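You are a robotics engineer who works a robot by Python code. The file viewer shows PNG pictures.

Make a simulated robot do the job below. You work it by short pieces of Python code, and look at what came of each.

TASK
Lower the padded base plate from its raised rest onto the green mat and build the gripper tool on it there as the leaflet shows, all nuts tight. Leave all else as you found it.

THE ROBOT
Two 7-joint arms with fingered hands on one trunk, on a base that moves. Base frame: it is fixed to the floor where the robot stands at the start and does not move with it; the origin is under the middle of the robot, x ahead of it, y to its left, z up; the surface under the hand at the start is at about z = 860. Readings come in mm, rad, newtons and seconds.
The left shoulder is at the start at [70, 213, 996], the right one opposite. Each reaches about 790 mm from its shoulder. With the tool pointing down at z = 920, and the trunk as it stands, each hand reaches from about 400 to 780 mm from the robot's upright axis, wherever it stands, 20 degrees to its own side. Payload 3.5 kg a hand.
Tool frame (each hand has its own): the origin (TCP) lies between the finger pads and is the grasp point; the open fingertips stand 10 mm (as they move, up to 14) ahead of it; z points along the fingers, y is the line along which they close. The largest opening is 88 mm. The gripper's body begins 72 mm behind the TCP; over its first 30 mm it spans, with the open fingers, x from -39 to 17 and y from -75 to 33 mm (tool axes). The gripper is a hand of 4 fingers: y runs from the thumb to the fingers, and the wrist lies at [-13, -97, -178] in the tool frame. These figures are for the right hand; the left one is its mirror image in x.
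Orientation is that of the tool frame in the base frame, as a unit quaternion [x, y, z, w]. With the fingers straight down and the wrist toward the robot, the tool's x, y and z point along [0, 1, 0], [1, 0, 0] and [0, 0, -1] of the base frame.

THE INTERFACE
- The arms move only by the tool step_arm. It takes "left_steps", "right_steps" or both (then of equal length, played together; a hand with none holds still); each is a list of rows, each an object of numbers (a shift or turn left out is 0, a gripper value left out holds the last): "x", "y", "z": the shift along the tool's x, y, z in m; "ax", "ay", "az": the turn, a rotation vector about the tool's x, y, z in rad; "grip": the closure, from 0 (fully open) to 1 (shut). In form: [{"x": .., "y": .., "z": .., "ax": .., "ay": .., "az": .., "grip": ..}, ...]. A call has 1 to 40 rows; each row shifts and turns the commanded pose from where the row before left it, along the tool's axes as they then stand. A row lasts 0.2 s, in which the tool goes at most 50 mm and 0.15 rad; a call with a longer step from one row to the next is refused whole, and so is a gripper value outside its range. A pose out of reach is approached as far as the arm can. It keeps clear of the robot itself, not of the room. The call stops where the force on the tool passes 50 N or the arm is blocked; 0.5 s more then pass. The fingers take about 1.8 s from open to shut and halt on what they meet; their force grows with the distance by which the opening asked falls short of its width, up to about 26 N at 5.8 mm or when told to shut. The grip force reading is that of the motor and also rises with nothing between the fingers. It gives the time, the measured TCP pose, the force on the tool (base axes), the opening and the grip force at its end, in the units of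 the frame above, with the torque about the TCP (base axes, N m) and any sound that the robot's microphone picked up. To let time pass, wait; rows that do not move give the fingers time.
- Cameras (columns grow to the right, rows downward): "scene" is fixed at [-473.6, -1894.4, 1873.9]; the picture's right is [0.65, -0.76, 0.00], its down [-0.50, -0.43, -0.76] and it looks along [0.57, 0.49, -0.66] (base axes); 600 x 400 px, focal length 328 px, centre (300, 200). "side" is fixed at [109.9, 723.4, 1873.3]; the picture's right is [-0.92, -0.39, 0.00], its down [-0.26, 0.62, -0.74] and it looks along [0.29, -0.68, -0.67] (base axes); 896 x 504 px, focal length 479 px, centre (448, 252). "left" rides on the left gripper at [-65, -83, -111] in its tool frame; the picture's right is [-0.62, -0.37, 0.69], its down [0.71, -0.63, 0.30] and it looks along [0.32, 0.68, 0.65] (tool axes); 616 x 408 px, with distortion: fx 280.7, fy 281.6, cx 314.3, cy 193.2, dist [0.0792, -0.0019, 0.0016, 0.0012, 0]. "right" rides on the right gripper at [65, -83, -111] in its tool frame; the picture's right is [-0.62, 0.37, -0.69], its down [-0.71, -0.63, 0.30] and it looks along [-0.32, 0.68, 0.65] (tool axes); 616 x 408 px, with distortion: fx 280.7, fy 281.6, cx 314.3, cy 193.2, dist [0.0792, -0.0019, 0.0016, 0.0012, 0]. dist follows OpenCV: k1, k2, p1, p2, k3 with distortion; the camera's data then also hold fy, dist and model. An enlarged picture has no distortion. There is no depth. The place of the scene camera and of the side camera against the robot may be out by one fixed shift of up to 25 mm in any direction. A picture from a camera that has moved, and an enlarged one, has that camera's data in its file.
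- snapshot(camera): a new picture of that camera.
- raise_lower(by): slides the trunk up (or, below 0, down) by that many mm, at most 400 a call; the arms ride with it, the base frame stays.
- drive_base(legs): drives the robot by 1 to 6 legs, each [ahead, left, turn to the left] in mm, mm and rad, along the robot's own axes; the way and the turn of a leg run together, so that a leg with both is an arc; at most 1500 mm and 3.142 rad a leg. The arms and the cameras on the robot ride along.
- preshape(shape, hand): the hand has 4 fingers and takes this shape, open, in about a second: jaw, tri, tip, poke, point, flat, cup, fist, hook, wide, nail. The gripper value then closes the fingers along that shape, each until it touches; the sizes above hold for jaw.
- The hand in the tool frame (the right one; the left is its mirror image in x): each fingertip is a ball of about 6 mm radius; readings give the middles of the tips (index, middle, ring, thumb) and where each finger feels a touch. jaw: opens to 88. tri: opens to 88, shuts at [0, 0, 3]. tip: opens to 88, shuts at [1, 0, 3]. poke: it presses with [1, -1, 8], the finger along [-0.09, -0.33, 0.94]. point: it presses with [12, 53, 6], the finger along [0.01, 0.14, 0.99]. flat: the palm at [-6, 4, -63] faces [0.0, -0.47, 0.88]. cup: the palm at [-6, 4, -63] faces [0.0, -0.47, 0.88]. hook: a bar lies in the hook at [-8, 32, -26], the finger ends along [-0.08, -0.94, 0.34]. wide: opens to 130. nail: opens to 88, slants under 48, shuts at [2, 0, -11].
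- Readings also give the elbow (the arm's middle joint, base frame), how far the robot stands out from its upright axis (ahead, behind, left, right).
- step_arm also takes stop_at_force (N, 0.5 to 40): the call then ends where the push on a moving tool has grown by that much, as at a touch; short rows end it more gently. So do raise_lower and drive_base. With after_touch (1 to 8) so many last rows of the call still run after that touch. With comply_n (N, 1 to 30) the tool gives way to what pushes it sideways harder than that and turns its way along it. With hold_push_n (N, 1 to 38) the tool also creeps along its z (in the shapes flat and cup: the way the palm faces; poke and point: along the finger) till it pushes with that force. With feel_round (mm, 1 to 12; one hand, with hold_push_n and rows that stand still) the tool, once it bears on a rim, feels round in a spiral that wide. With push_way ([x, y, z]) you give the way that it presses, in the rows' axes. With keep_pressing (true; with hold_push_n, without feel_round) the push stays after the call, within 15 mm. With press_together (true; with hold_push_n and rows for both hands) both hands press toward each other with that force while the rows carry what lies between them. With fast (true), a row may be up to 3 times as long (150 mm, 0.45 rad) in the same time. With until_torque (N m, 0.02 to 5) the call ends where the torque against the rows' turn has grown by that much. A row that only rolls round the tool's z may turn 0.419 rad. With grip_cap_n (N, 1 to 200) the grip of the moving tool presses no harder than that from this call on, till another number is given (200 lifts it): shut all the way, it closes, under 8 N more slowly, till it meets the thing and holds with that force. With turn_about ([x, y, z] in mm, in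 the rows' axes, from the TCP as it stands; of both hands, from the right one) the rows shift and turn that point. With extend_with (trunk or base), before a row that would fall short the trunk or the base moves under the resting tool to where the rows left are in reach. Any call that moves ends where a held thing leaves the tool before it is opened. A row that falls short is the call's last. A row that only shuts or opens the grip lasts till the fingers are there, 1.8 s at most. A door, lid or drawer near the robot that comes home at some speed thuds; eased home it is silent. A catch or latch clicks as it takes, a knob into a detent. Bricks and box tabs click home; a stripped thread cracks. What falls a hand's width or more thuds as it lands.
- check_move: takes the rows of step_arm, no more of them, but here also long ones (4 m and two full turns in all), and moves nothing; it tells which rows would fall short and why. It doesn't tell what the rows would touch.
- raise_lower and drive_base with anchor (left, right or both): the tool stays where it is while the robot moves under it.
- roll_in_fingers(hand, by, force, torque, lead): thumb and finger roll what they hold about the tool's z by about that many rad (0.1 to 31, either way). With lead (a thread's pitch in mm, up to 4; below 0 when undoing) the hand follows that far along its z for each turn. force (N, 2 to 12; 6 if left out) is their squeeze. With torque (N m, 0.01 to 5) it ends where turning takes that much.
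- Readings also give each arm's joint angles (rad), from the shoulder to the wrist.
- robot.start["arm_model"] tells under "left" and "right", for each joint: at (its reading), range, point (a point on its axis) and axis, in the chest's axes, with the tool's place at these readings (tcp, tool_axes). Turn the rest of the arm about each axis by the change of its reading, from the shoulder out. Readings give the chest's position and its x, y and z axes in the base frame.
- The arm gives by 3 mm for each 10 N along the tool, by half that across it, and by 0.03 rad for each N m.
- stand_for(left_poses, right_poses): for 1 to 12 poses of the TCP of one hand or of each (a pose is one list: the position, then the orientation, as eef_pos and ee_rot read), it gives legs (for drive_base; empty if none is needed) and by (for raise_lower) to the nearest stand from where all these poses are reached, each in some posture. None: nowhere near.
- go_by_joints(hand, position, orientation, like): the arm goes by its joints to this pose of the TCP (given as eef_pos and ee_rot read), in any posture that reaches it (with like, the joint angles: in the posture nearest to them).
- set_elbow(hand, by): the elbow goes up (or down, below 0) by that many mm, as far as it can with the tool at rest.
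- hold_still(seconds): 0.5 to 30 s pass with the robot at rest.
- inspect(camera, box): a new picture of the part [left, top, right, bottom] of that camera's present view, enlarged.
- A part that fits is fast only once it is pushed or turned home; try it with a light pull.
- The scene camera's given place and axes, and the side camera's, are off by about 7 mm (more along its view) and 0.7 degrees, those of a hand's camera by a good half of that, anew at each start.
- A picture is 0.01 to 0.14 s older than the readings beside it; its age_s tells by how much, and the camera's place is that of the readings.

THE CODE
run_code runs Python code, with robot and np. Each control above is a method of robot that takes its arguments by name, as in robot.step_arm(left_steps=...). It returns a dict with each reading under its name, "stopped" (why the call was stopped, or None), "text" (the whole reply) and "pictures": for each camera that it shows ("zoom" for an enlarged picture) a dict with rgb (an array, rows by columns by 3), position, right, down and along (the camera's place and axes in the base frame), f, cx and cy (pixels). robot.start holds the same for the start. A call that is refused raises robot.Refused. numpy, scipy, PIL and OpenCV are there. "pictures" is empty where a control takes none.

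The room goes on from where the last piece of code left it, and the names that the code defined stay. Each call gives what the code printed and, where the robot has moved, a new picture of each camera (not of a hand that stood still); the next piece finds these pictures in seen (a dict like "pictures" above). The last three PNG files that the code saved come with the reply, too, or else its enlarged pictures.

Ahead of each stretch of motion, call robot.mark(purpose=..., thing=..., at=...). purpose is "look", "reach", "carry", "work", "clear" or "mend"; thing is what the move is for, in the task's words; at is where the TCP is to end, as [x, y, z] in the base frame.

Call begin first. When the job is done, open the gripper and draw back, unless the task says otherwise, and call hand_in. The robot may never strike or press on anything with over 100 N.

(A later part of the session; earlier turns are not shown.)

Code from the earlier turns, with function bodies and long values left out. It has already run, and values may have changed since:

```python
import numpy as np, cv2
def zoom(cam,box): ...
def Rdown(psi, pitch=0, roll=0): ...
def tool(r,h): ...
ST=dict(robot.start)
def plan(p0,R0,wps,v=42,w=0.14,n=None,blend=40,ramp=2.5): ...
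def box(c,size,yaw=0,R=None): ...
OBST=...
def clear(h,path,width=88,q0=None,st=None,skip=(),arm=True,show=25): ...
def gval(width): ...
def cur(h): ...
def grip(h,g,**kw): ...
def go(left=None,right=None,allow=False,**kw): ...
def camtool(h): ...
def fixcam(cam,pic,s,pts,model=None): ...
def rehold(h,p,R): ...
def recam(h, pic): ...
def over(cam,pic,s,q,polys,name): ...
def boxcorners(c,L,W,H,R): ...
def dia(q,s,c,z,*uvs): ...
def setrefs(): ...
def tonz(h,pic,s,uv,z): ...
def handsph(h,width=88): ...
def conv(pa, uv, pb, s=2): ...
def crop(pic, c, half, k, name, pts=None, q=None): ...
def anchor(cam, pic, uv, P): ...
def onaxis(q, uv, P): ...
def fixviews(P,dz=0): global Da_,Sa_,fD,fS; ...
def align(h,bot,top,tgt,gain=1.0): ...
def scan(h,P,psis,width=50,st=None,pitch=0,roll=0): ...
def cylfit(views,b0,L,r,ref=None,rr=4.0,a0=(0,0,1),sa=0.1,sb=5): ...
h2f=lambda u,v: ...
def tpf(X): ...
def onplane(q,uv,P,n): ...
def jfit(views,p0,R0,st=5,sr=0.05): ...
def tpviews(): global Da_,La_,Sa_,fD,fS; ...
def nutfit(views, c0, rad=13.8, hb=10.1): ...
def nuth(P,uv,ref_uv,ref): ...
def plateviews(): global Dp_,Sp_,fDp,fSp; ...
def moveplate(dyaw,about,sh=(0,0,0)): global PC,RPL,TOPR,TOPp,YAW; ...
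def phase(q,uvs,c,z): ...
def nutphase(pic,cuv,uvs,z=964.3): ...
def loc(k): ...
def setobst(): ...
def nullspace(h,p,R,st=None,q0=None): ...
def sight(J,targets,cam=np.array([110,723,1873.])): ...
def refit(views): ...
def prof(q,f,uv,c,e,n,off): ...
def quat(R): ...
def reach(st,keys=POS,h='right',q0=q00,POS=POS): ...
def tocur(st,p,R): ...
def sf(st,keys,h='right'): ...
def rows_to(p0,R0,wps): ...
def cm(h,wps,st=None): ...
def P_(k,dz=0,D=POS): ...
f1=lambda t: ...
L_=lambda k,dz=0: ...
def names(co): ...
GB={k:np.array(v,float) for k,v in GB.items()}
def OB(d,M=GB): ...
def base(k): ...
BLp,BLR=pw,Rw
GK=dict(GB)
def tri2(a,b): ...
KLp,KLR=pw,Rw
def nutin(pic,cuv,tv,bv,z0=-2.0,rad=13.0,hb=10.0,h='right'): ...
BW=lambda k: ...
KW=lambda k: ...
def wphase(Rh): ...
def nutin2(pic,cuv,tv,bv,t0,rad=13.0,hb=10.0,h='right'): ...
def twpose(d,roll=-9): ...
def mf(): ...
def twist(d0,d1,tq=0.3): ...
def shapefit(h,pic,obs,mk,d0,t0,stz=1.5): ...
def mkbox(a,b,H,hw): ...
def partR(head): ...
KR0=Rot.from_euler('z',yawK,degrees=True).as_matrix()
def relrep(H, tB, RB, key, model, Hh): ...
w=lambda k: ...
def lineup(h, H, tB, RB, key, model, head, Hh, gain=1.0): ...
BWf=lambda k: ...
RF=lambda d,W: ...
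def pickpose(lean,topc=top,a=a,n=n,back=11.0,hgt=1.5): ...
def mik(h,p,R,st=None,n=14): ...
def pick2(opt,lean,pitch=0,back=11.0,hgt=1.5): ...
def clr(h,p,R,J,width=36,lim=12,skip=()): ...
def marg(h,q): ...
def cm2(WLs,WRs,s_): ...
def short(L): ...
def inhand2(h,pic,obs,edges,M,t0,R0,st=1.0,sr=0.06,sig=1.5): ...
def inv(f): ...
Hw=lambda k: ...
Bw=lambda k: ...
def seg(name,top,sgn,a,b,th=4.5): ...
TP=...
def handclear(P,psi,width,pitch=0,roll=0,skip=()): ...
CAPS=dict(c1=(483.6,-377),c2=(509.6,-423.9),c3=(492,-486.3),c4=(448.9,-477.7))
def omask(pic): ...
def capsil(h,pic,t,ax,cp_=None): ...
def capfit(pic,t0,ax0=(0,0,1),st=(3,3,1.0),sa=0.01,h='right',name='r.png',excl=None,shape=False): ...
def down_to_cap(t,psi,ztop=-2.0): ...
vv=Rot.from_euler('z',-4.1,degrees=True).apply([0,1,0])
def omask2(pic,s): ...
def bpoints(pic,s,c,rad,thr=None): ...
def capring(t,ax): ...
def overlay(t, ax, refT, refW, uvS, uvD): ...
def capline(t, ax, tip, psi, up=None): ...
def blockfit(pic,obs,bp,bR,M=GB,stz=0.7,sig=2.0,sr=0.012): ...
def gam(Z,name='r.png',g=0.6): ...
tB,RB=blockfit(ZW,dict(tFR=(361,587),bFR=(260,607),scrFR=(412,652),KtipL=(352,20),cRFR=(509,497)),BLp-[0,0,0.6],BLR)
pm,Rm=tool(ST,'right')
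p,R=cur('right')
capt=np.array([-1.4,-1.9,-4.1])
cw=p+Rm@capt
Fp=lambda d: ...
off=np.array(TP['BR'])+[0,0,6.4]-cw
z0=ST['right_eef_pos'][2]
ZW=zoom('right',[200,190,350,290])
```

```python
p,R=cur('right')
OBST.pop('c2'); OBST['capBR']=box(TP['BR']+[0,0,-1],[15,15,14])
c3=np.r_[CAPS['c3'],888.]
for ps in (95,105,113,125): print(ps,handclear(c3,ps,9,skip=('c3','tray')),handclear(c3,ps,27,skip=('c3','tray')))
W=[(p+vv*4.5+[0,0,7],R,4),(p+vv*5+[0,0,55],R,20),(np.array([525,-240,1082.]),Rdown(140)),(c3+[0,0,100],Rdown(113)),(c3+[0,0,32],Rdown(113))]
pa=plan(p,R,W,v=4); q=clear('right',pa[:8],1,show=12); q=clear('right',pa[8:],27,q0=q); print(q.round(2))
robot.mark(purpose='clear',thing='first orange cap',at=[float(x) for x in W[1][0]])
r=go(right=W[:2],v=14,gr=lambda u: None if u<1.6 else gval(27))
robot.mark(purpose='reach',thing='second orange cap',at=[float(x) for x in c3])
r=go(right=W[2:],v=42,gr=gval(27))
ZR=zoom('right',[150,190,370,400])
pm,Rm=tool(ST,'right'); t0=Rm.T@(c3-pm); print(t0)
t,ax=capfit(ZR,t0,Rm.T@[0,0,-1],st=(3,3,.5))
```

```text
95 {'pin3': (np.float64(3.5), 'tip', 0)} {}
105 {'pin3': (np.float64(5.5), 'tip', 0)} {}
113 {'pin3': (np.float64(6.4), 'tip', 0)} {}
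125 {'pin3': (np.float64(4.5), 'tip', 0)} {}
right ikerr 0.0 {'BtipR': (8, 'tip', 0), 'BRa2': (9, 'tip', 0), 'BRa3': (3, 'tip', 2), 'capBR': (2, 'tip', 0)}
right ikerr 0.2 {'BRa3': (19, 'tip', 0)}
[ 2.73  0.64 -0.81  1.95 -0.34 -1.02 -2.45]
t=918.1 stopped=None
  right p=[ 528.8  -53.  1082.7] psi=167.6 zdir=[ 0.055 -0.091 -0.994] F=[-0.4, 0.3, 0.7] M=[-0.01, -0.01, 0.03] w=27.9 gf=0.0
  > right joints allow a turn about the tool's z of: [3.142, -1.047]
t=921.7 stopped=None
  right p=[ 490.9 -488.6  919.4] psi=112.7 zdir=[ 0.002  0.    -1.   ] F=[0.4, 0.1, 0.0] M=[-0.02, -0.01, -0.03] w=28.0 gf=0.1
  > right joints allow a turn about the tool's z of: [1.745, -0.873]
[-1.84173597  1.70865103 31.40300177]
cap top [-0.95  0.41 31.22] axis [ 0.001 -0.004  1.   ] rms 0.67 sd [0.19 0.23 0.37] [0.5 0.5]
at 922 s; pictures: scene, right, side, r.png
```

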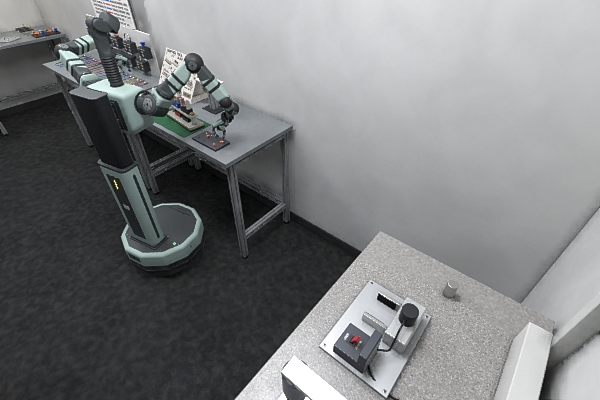

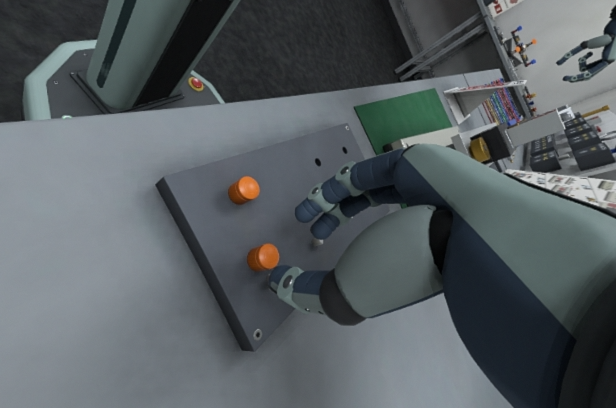

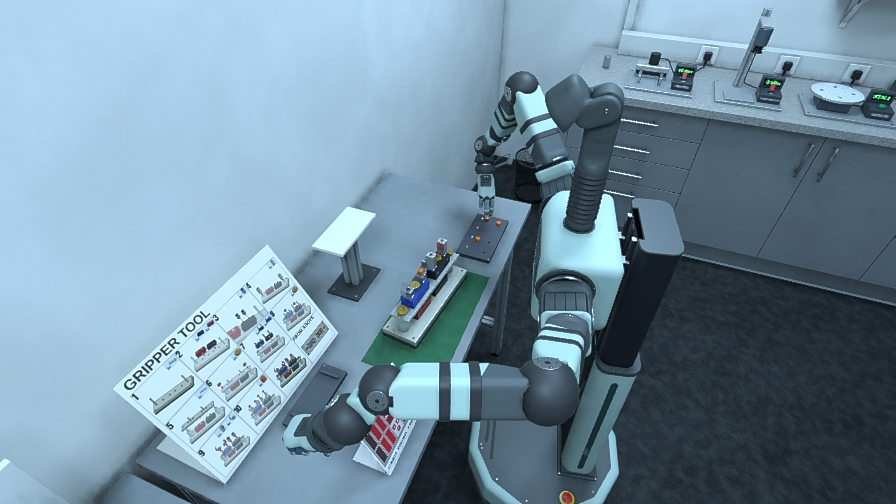

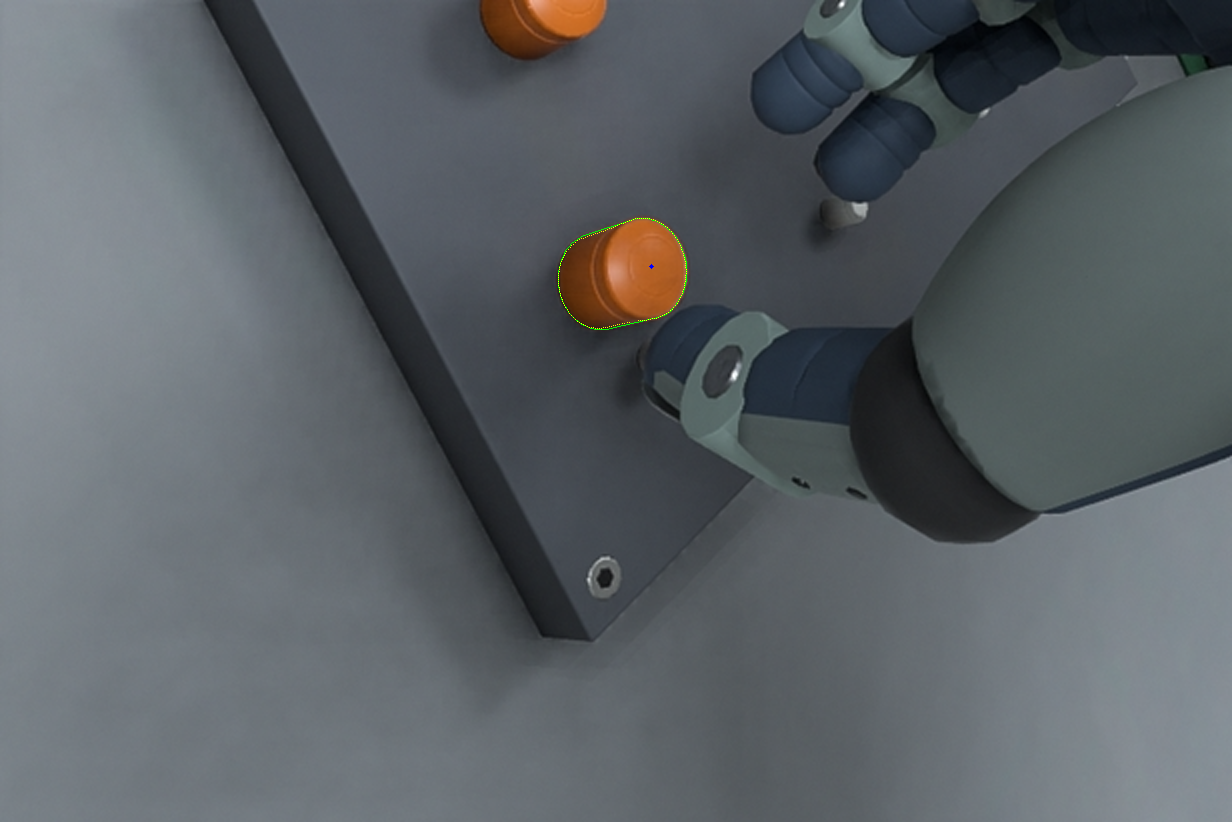

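```python
def down_to_cap(t,psi,ztop=-1.3,aim=(-0.2,-1.0)):
    pm,Rm=tool(ST,'right'); p,R=cur('right')
    d=Rm@t; Rg=Rdown(psi); tgt=p+d-Rg@np.array([aim[0],aim[1],ztop])
    robot.mark(purpose='reach',thing='orange cap',at=[float(x) for x in tgt])
    return go(right=[(tgt+[0,0,16],Rg,6),(tgt,Rg)],v=5,stop_at_force=2.5,allow=True)
r=down_to_cap(t,113)
ZR=zoom('right',[220,185,380,292]); pm,Rm=tool(ST,'right')
t,ax=capfit(ZR,(0,-1,-1.3),Rm.T@[0,0,-1],st=(3,3,1.0))
```

```text
t=923.8 stopped=None
  right p=[ 493.4 -487.2  886.7] psi=112.7 zdir=[ 0.002  0.    -1.   ] F=[-0.2, 0.3, -0.3] M=[-0.02, 0.0, 0.01] w=28.0 gf=0.1
  > right joints allow a turn about the tool's z of: [1.92, -1.047]
cap top [ 0.96 -0.02 -1.93] axis [-0.002 -0.004  1.   ] rms 1.05 sd [0.13 0.16 0.19] [0.4 0.5]
at 924 s; pictures: scene, right, side, r.png
```

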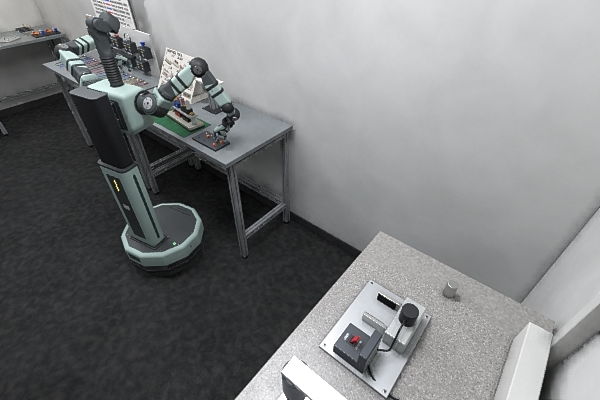

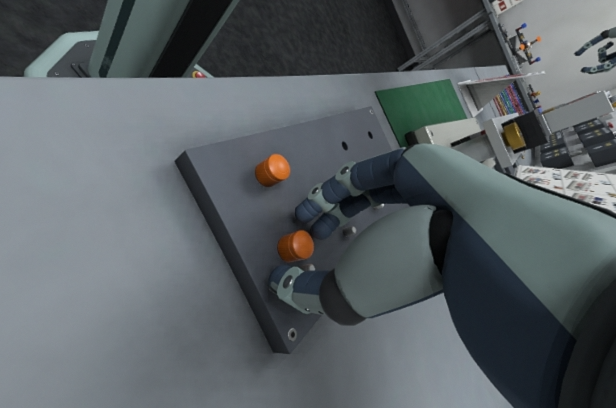

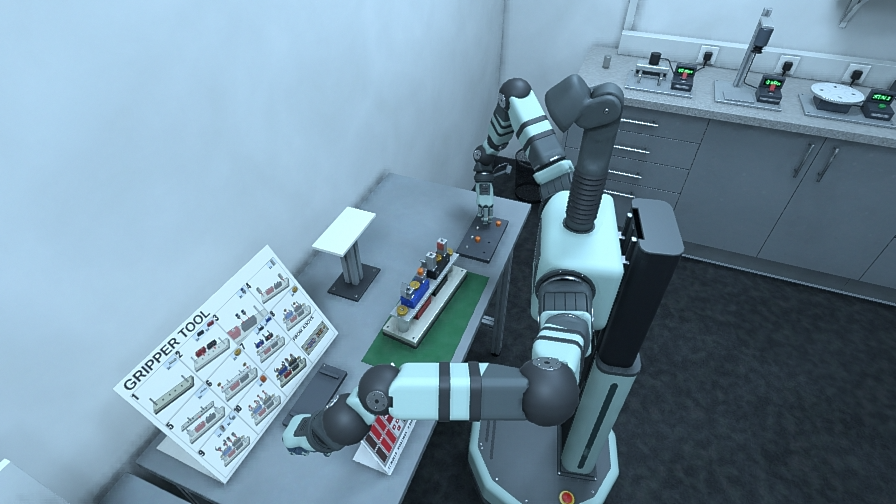

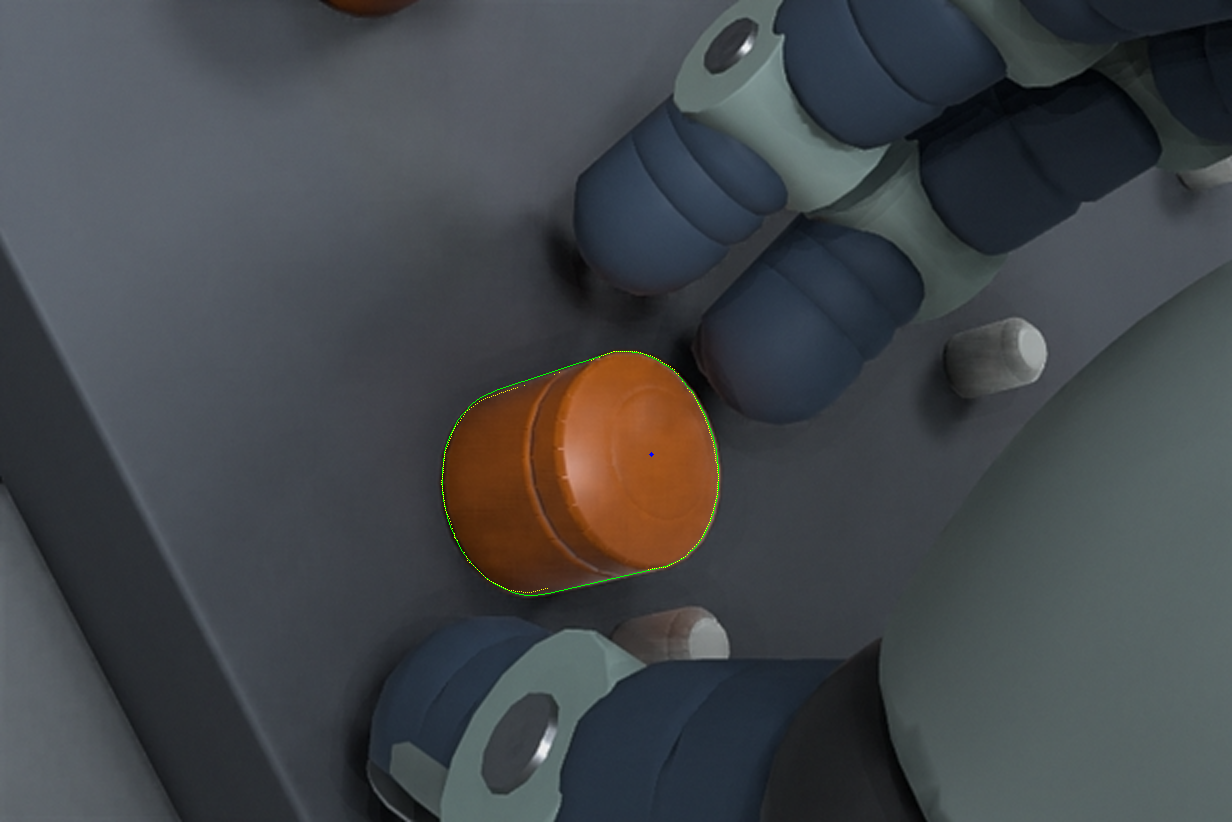

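```python
grip('right',1.0,grip_cap_n=6)
ZR=zoom('right',[220,185,380,292])
t,ax=capfit(ZR,(0,-1,-1.9),Rm.T@[0,0,-1],st=(3,3,0.5),sa=0.05,name='r0.png')
print(ST['right_touch'])
def held_ok(t,ax):
    tc=ST['right_touch']; n=sum(1 for x in tc if isinstance(x,(list,tuple)) and len(x)==3) if not isinstance(tc,str) else tc.count('[')-1
    return n>=3 and 5<ST['right_grip_width']<12 and abs(t[0])<2.5 and ax[2]>0.985
print(held_ok(t,ax))
if held_ok(t,ax):
    p,R=cur('right'); T=TP['KR']
    W=[(p+[0,0,45],R,15),(np.array([508,-300,1070.]),Rdown(113)),(np.r_[T[:2],1078],Rdown(113),14),(np.r_[T[:2],1059.5],Rdown(113))]
    pa=plan(p,R,W,v=8); q=clear('right',pa,9,skip=('c3','pin3','tray')); print(q.round(2))
    robot.mark(purpose='carry',thing='second orange cap onto the right post of the black block',at=[float(x) for x in T+[0,0,3]])
    r=go(right=W,v=32)
    ZR=zoom('right',[170,165,410,325])
    t,ax=capfit(ZR,t,ax,st=(2,2,0.5),sa=0.06)
    fixviews(T+[0,0,8])
```

```text
t=925.1 stopped=None
  right p=[ 493.4 -487.2  886.9] psi=112.7 zdir=[ 0.002  0.    -1.   ] F=[-0.2, -0.4, 0.3] M=[0.01, 0.0, 0.0] w=9.5 gf=4.9
  > left_mean force: [-0.2, 0.0, 0.05]
  > right_mean force: [-0.02, 0.06, -0.24]
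  > right_touch: [[4.4, 4.6, 2.8], [-3.2, 5.1, 2.4], -, [0.6, -8.4, 1.7]]
  > right joints allow a turn about the tool's z of: [1.92, -1.047]
  tips [[7.4, 8.6, 4.4], [-7.2, 9.2, 3.3], [-21.0, -4.6, -47.4], [0.2, -13.5, 3.3]]
cap top [ 0.08 -2.44 -1.85] axis [-0.029  0.023  0.999] rms 0.63 sd [0.22 0.28 0.23] [0.8 1.2] 
[[4.4, 4.6, 2.8], [-3.2, 5.1, 2.4], None, [0.6, -8.4, 1.7]]
True
right ikerr 0.2 {'table': (20, 'tip', 0), 'KtipR': (15, 'tip', 53), 'c4': (18, 'finger', 0), 'sB': (23, 'tip', 53)}
[ 2.82  0.1  -0.1   2.08 -0.81 -0.76 -1.29]
t=928.6 stopped=None
  right p=[ 515.8 -173.4 1056.8] psi=112.7 zdir=[ 0.  0. -1.] F=[0.9, 0.9, 0.0] M=[0.0, -0.03, -0.01] w=8.2 gf=6.0
  > right_touch: [[3.7, 5.3, 3.1], [-4.0, 6.2, 2.0], -, [0.5, -7.6, 2.3]]
  > right joints allow a turn about the tool's z of: [0.698, -1.745]
cap top [  8.56 -12.4  -17.24] axis [0.191 0.218 0.957] rms 4.8 sd [0.43 0.29 0.26] [3.2 1.8]
at 929 s; pictures: scene, right, side, r.png, s.png, d.png
```

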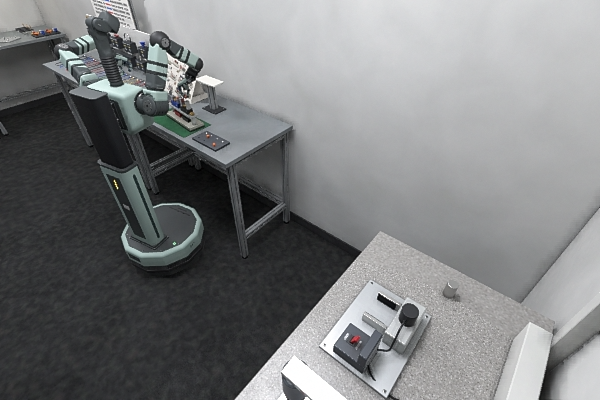

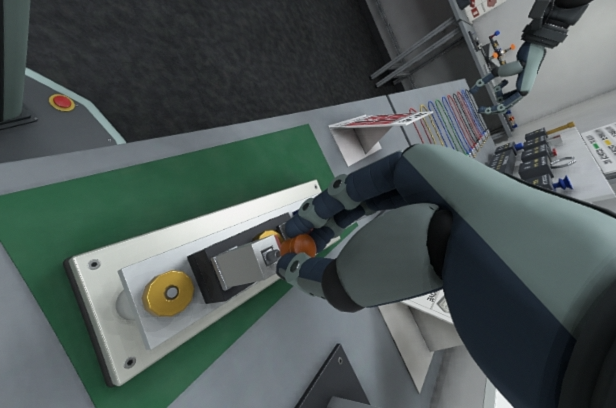

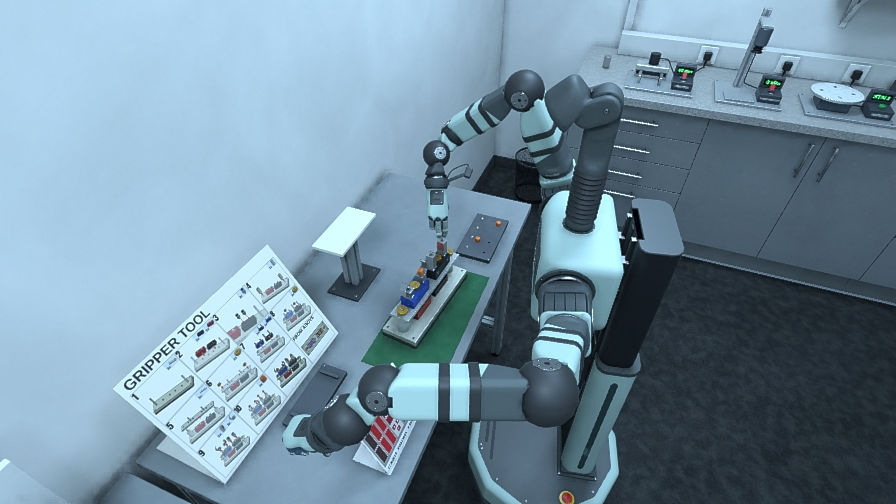

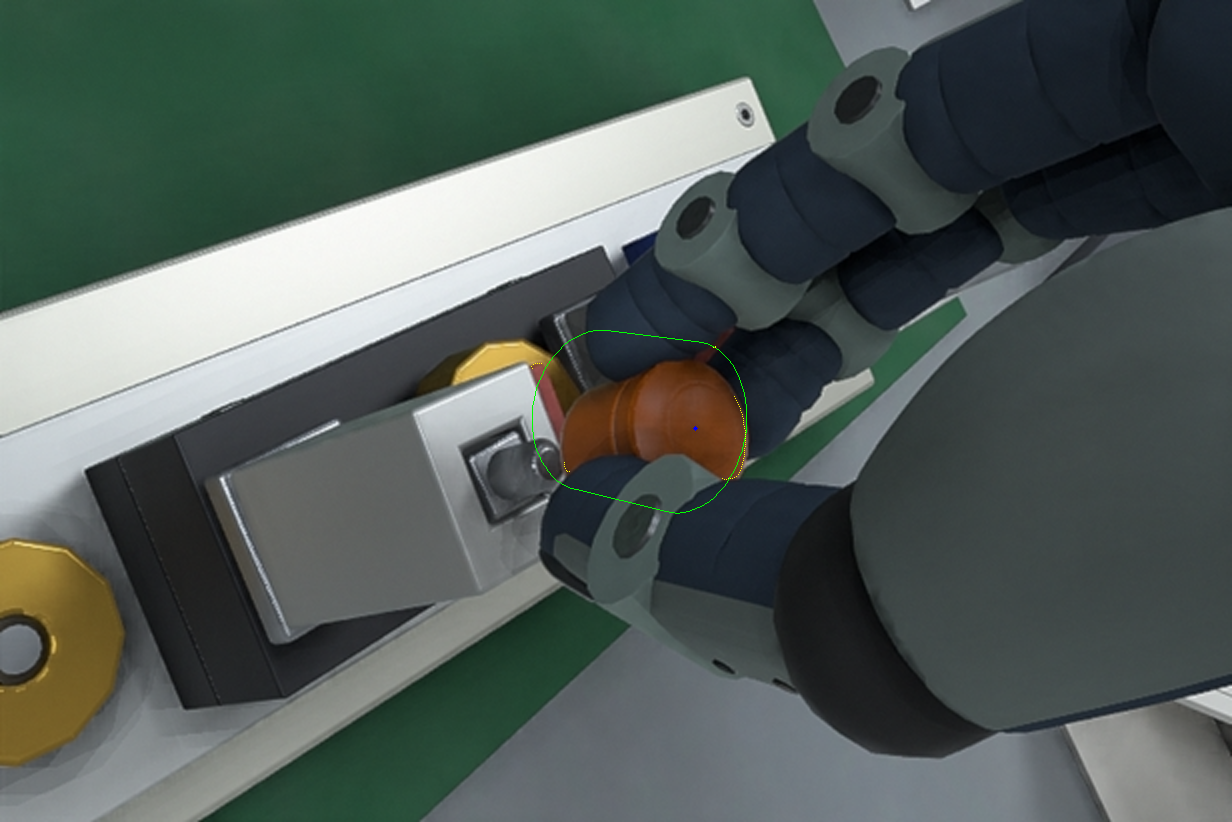

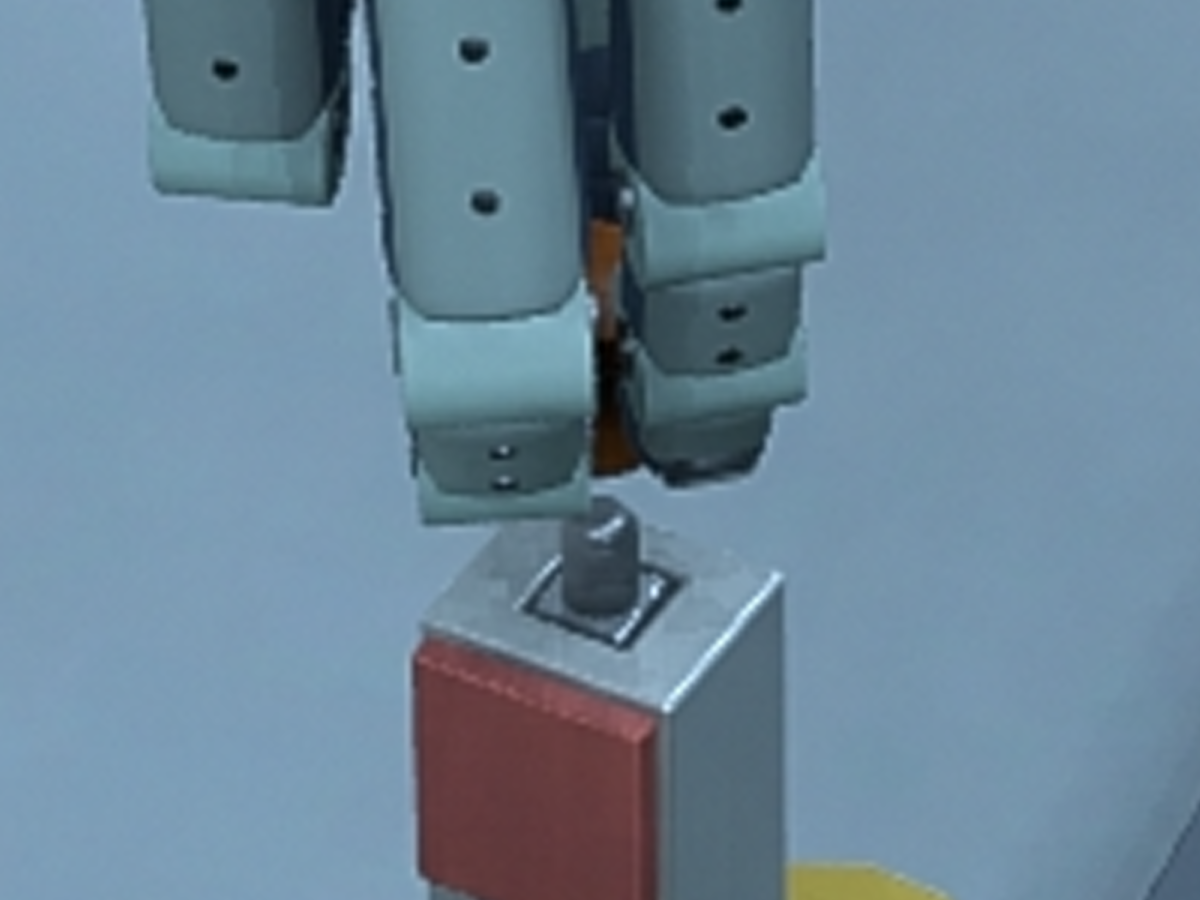

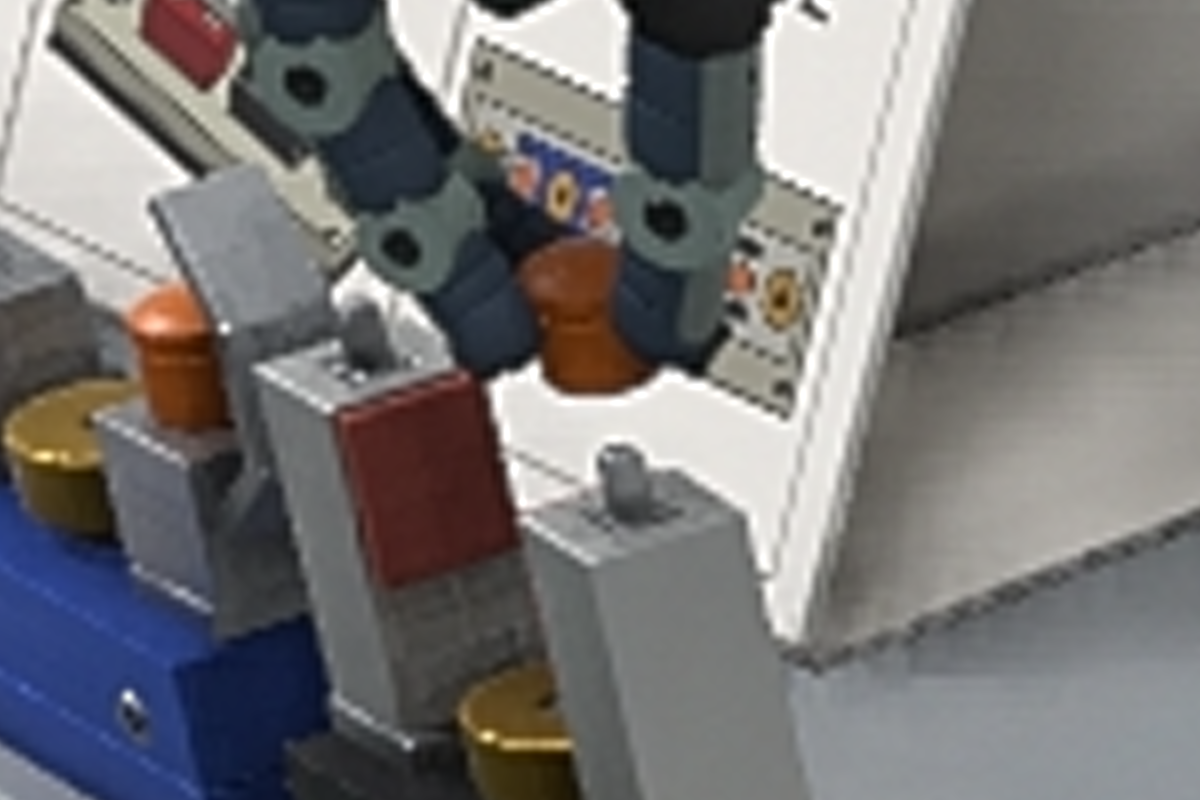

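```python
def omask(pic):
    a=pic['rgb'].astype(np.float32); a=cv2.resize(a,None,fx=2,fy=2,interpolation=cv2.INTER_CUBIC); a=cv2.GaussianBlur(a,(0,0),1.0)
    m=((a[...,0]-a[...,2])>0.42*(a[...,0]+8))&((a[...,0]-a[...,1])>0.27*a[...,0])&(a[...,0]>30)&((a[...,1]-a[...,2])>0.09*a[...,0])
    m=cv2.morphologyEx(m.astype(np.uint8),cv2.MORPH_CLOSE,np.ones((5,5),np.uint8))
    return cv2.morphologyEx(m,cv2.MORPH_OPEN,np.ones((9,9),np.uint8)),a
Z3=zoom('right',[255,220,345,280])
t,ax=capfit(Z3,(-0.3,-1.8,-1.9),(-0.03,0.03,1),st=(2,2,0.4),sa=0.06,name='r3.png')
print({k:np.round(v,1) for k,v in GK.items()})
pm,Rm=tool(ST,'right')
tB,RB=blockfit(ZR,dict(tNR=(174,434),bNR=(84,470),tFR=(282,697),bFR=(184,709),tipR=(547,461),tNL=(603,246)),KLp-[0,0,0.6],KR0,M=GK)
tip=tB+RB@GK['tipR']; cb=t+ax*13.55
print('tip (tool)',tip.round(2),'cap bottom',cb.round(2),'rel in block axes',(RB.T@(cb-tip)).round(2),'tip world',pm+Rm@tip)
overlay(t,ax,tip,pm+Rm@tip,(601,518),(621,454))
```

```text
cap top [-0.79 -0.78 -1.93] axis [-0.088  0.037  0.995] rms 1.5 sd [0.19 0.26 0.19] [0.6 1.1] 
{'hole': array([0., 0., 0.]), 'tNL': array([-18.8,  41.7,   0. ]), 'tFL': array([18.8, 41.7,  0. ]), 'tNR': array([-18.8, -41.7,   0. ]), 'tFR': array([ 18.8, -41.7,   0. ]), 'bNL': array([-18.8,  41.7, -29.4]), 'bFL': array([ 18.8,  41.7, -29.4]), 'bNR': array([-18.8, -41.7, -29.4]), 'bFR': array([ 18.8, -41.7, -29.4]), 'tipL': array([ 0. , 31.1, 56.4]), 'tipR': array([  0. , -31.1,  56.4]), 'scrL': array([-18.9,  27.6, -12.4]), 'nut': array([ 0. ,  0. , 13.5]), 'shLNL': array([-3.3, 34.4, 48.2]), 'shLNR': array([-3.3, 27.8, 48.2]), 'shLFL': array([ 3.3, 34.4, 48.2]), 'shLFR': array([ 3.3, 27.8, 48.2]), 'shRNL': array([ -3.3, -27.8,  48.2]), 'shRNR': array([ -3.3, -34.4,  48.2]), 'shRFL': array([  3.3, -27.8,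  48.2]), 'shRFR': array([  3.3, -34.4,  48.2])}
block shift (world) [ 0.8 -1.9 -0.8] rot [ 0.2 -0.1  0. ] res px [-1. -2. -0. -2.  2.  2. -0.  2. -0.  0.  1. -1.]
tip (tool) [ 0.12 -1.14 21.68] cap bottom [-1.99 -0.28 11.56] rel in block axes [ 1.53  1.71 10.12] tip world [ 516.12874863 -174.49508709 1035.12129174]
at 929 s; pictures: r3.png, so.png, do.png
```

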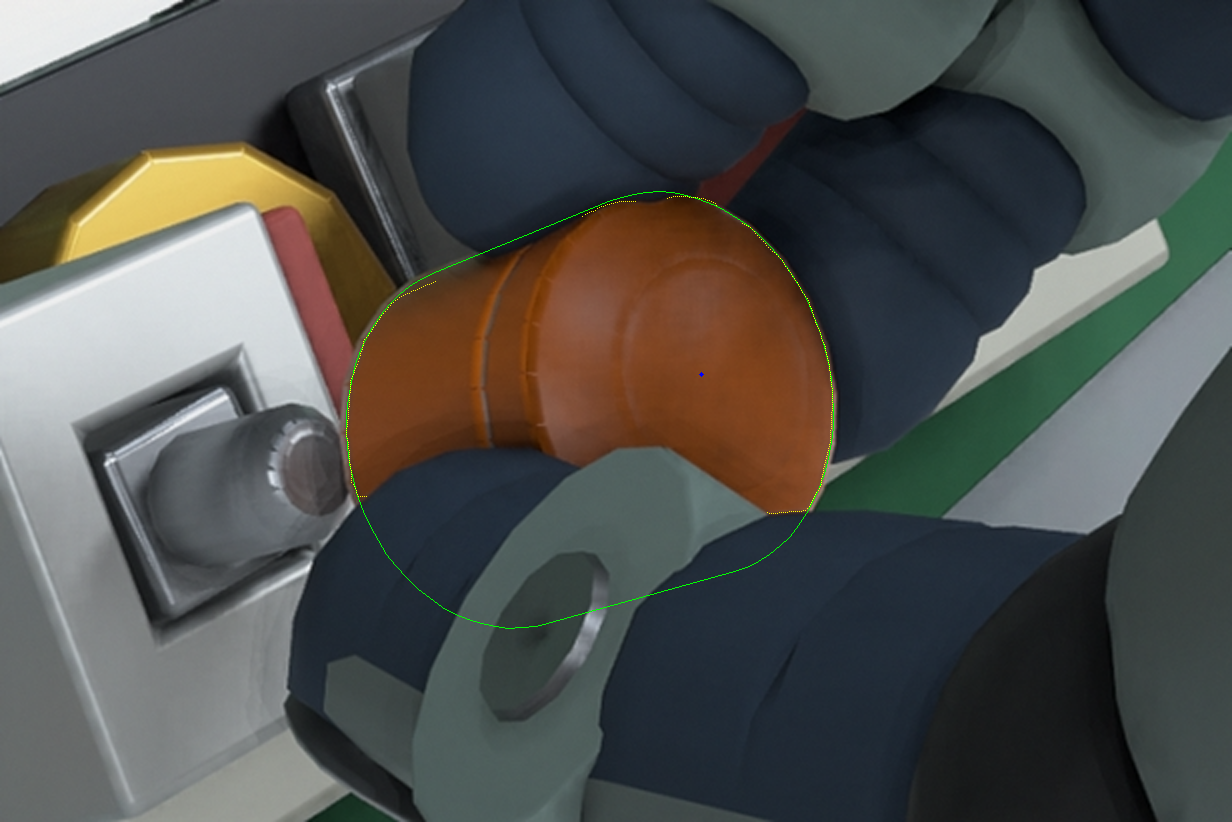

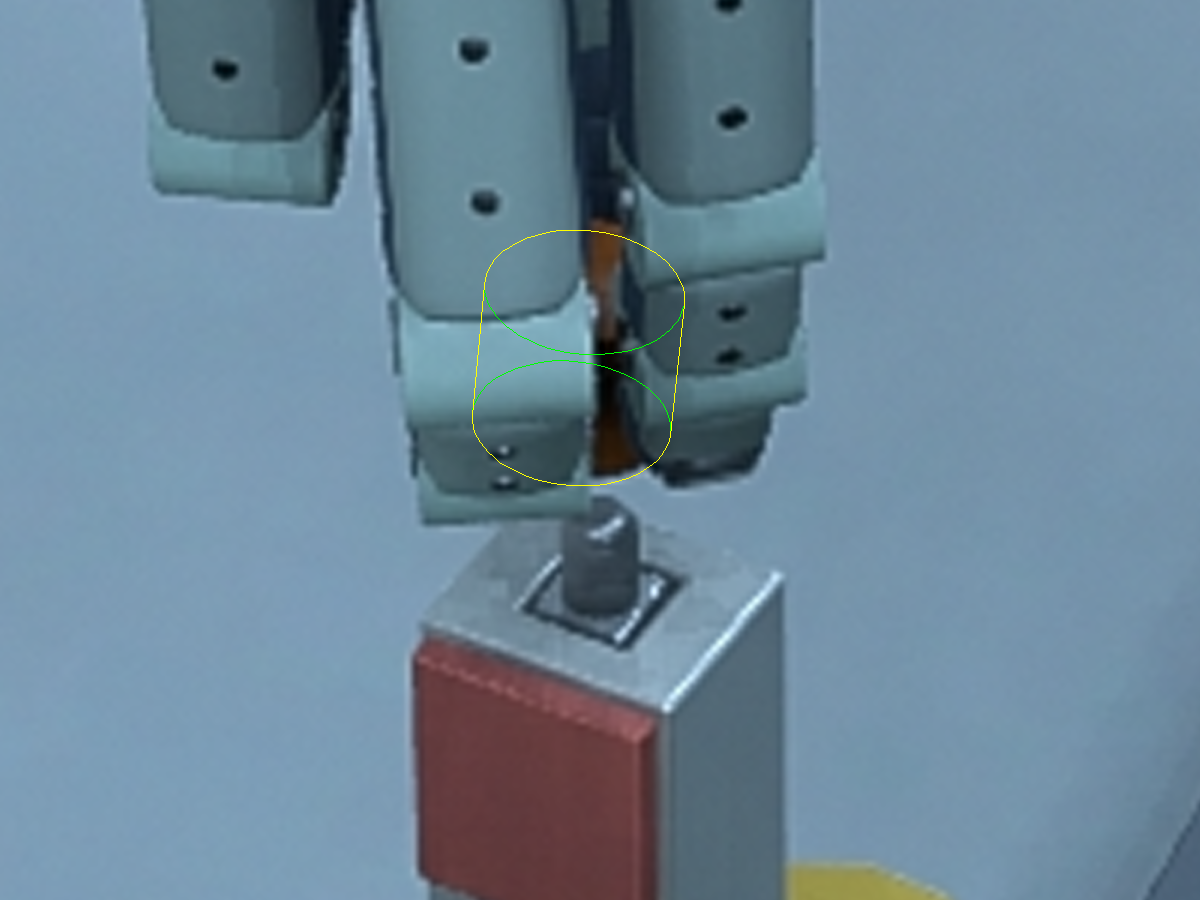

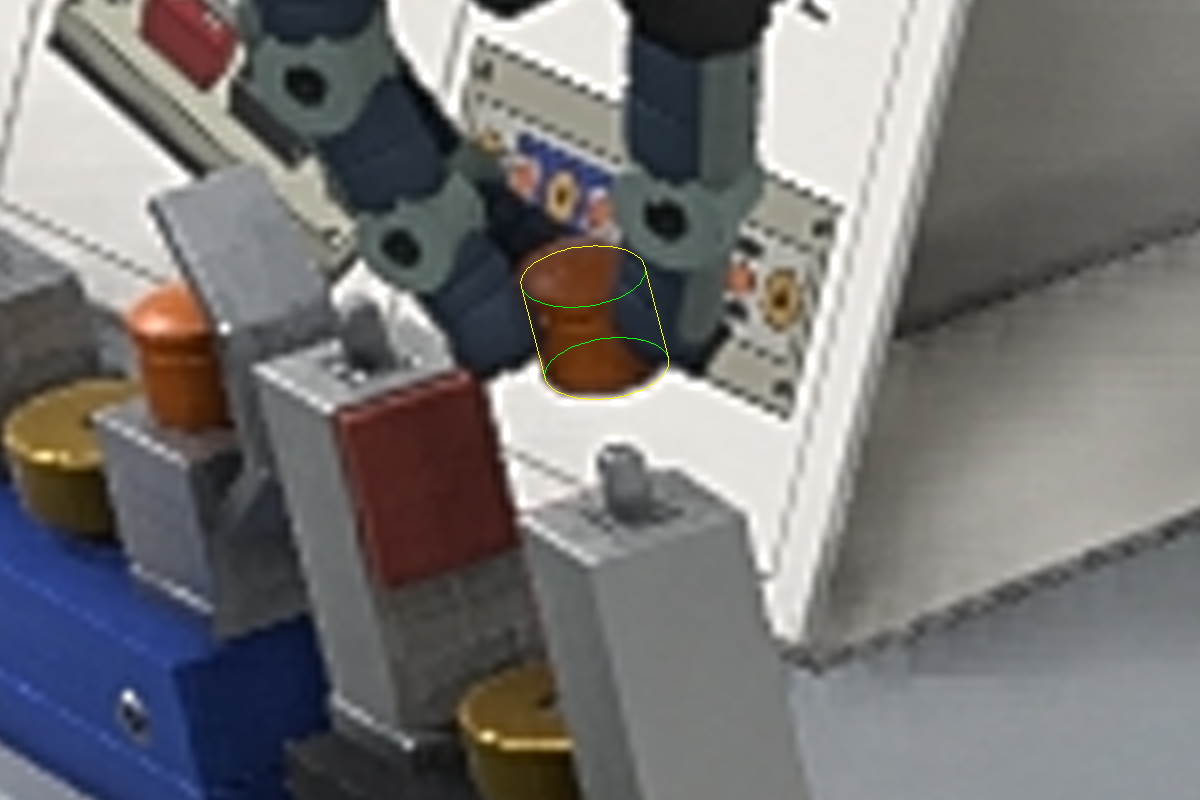

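```python
o,_=camtool('right'); tip=tip+0.8*(tip-o)/(tip-o)[2]
ax=np.array([-0.06,0.04,1.]); ax/=np.linalg.norm(ax); cb=np.array([-1.8,-0.4,11.5]); t=cb-ax*13.55
print((RB.T@(cb-tip)).round(2))
F=capline(t,ax,tip,113)
r=go(right=[F(3.5)],v=3,stop_at_force=2.5,allow=True)
ZR=zoom('right',[170,165,410,325]); gam(ZR,g=0.7)
fixviews(TP['KR']+[0,0,8])
```

```text
[ 1.29  0.89 10.98]
t=930.1 stopped=None
  right p=[ 514.  -173.8 1050.3] psi=112.9 zdir=[-0.037 -0.067 -0.997] F=[-0.2, 0.4, -0.1] M=[-0.04, 0.03, -0.01] w=8.2 gf=4.0
  > right_touch: [[5.2, 5.5, 2.8], [-6.3, 5.9, 1.9], -, [0.1, -6.7, 2.5]]
  > right joints allow a turn about the tool's z of: [0.698, -1.92]
at 930 s; pictures: scene, right, side, r.png, s.png, d.png
```

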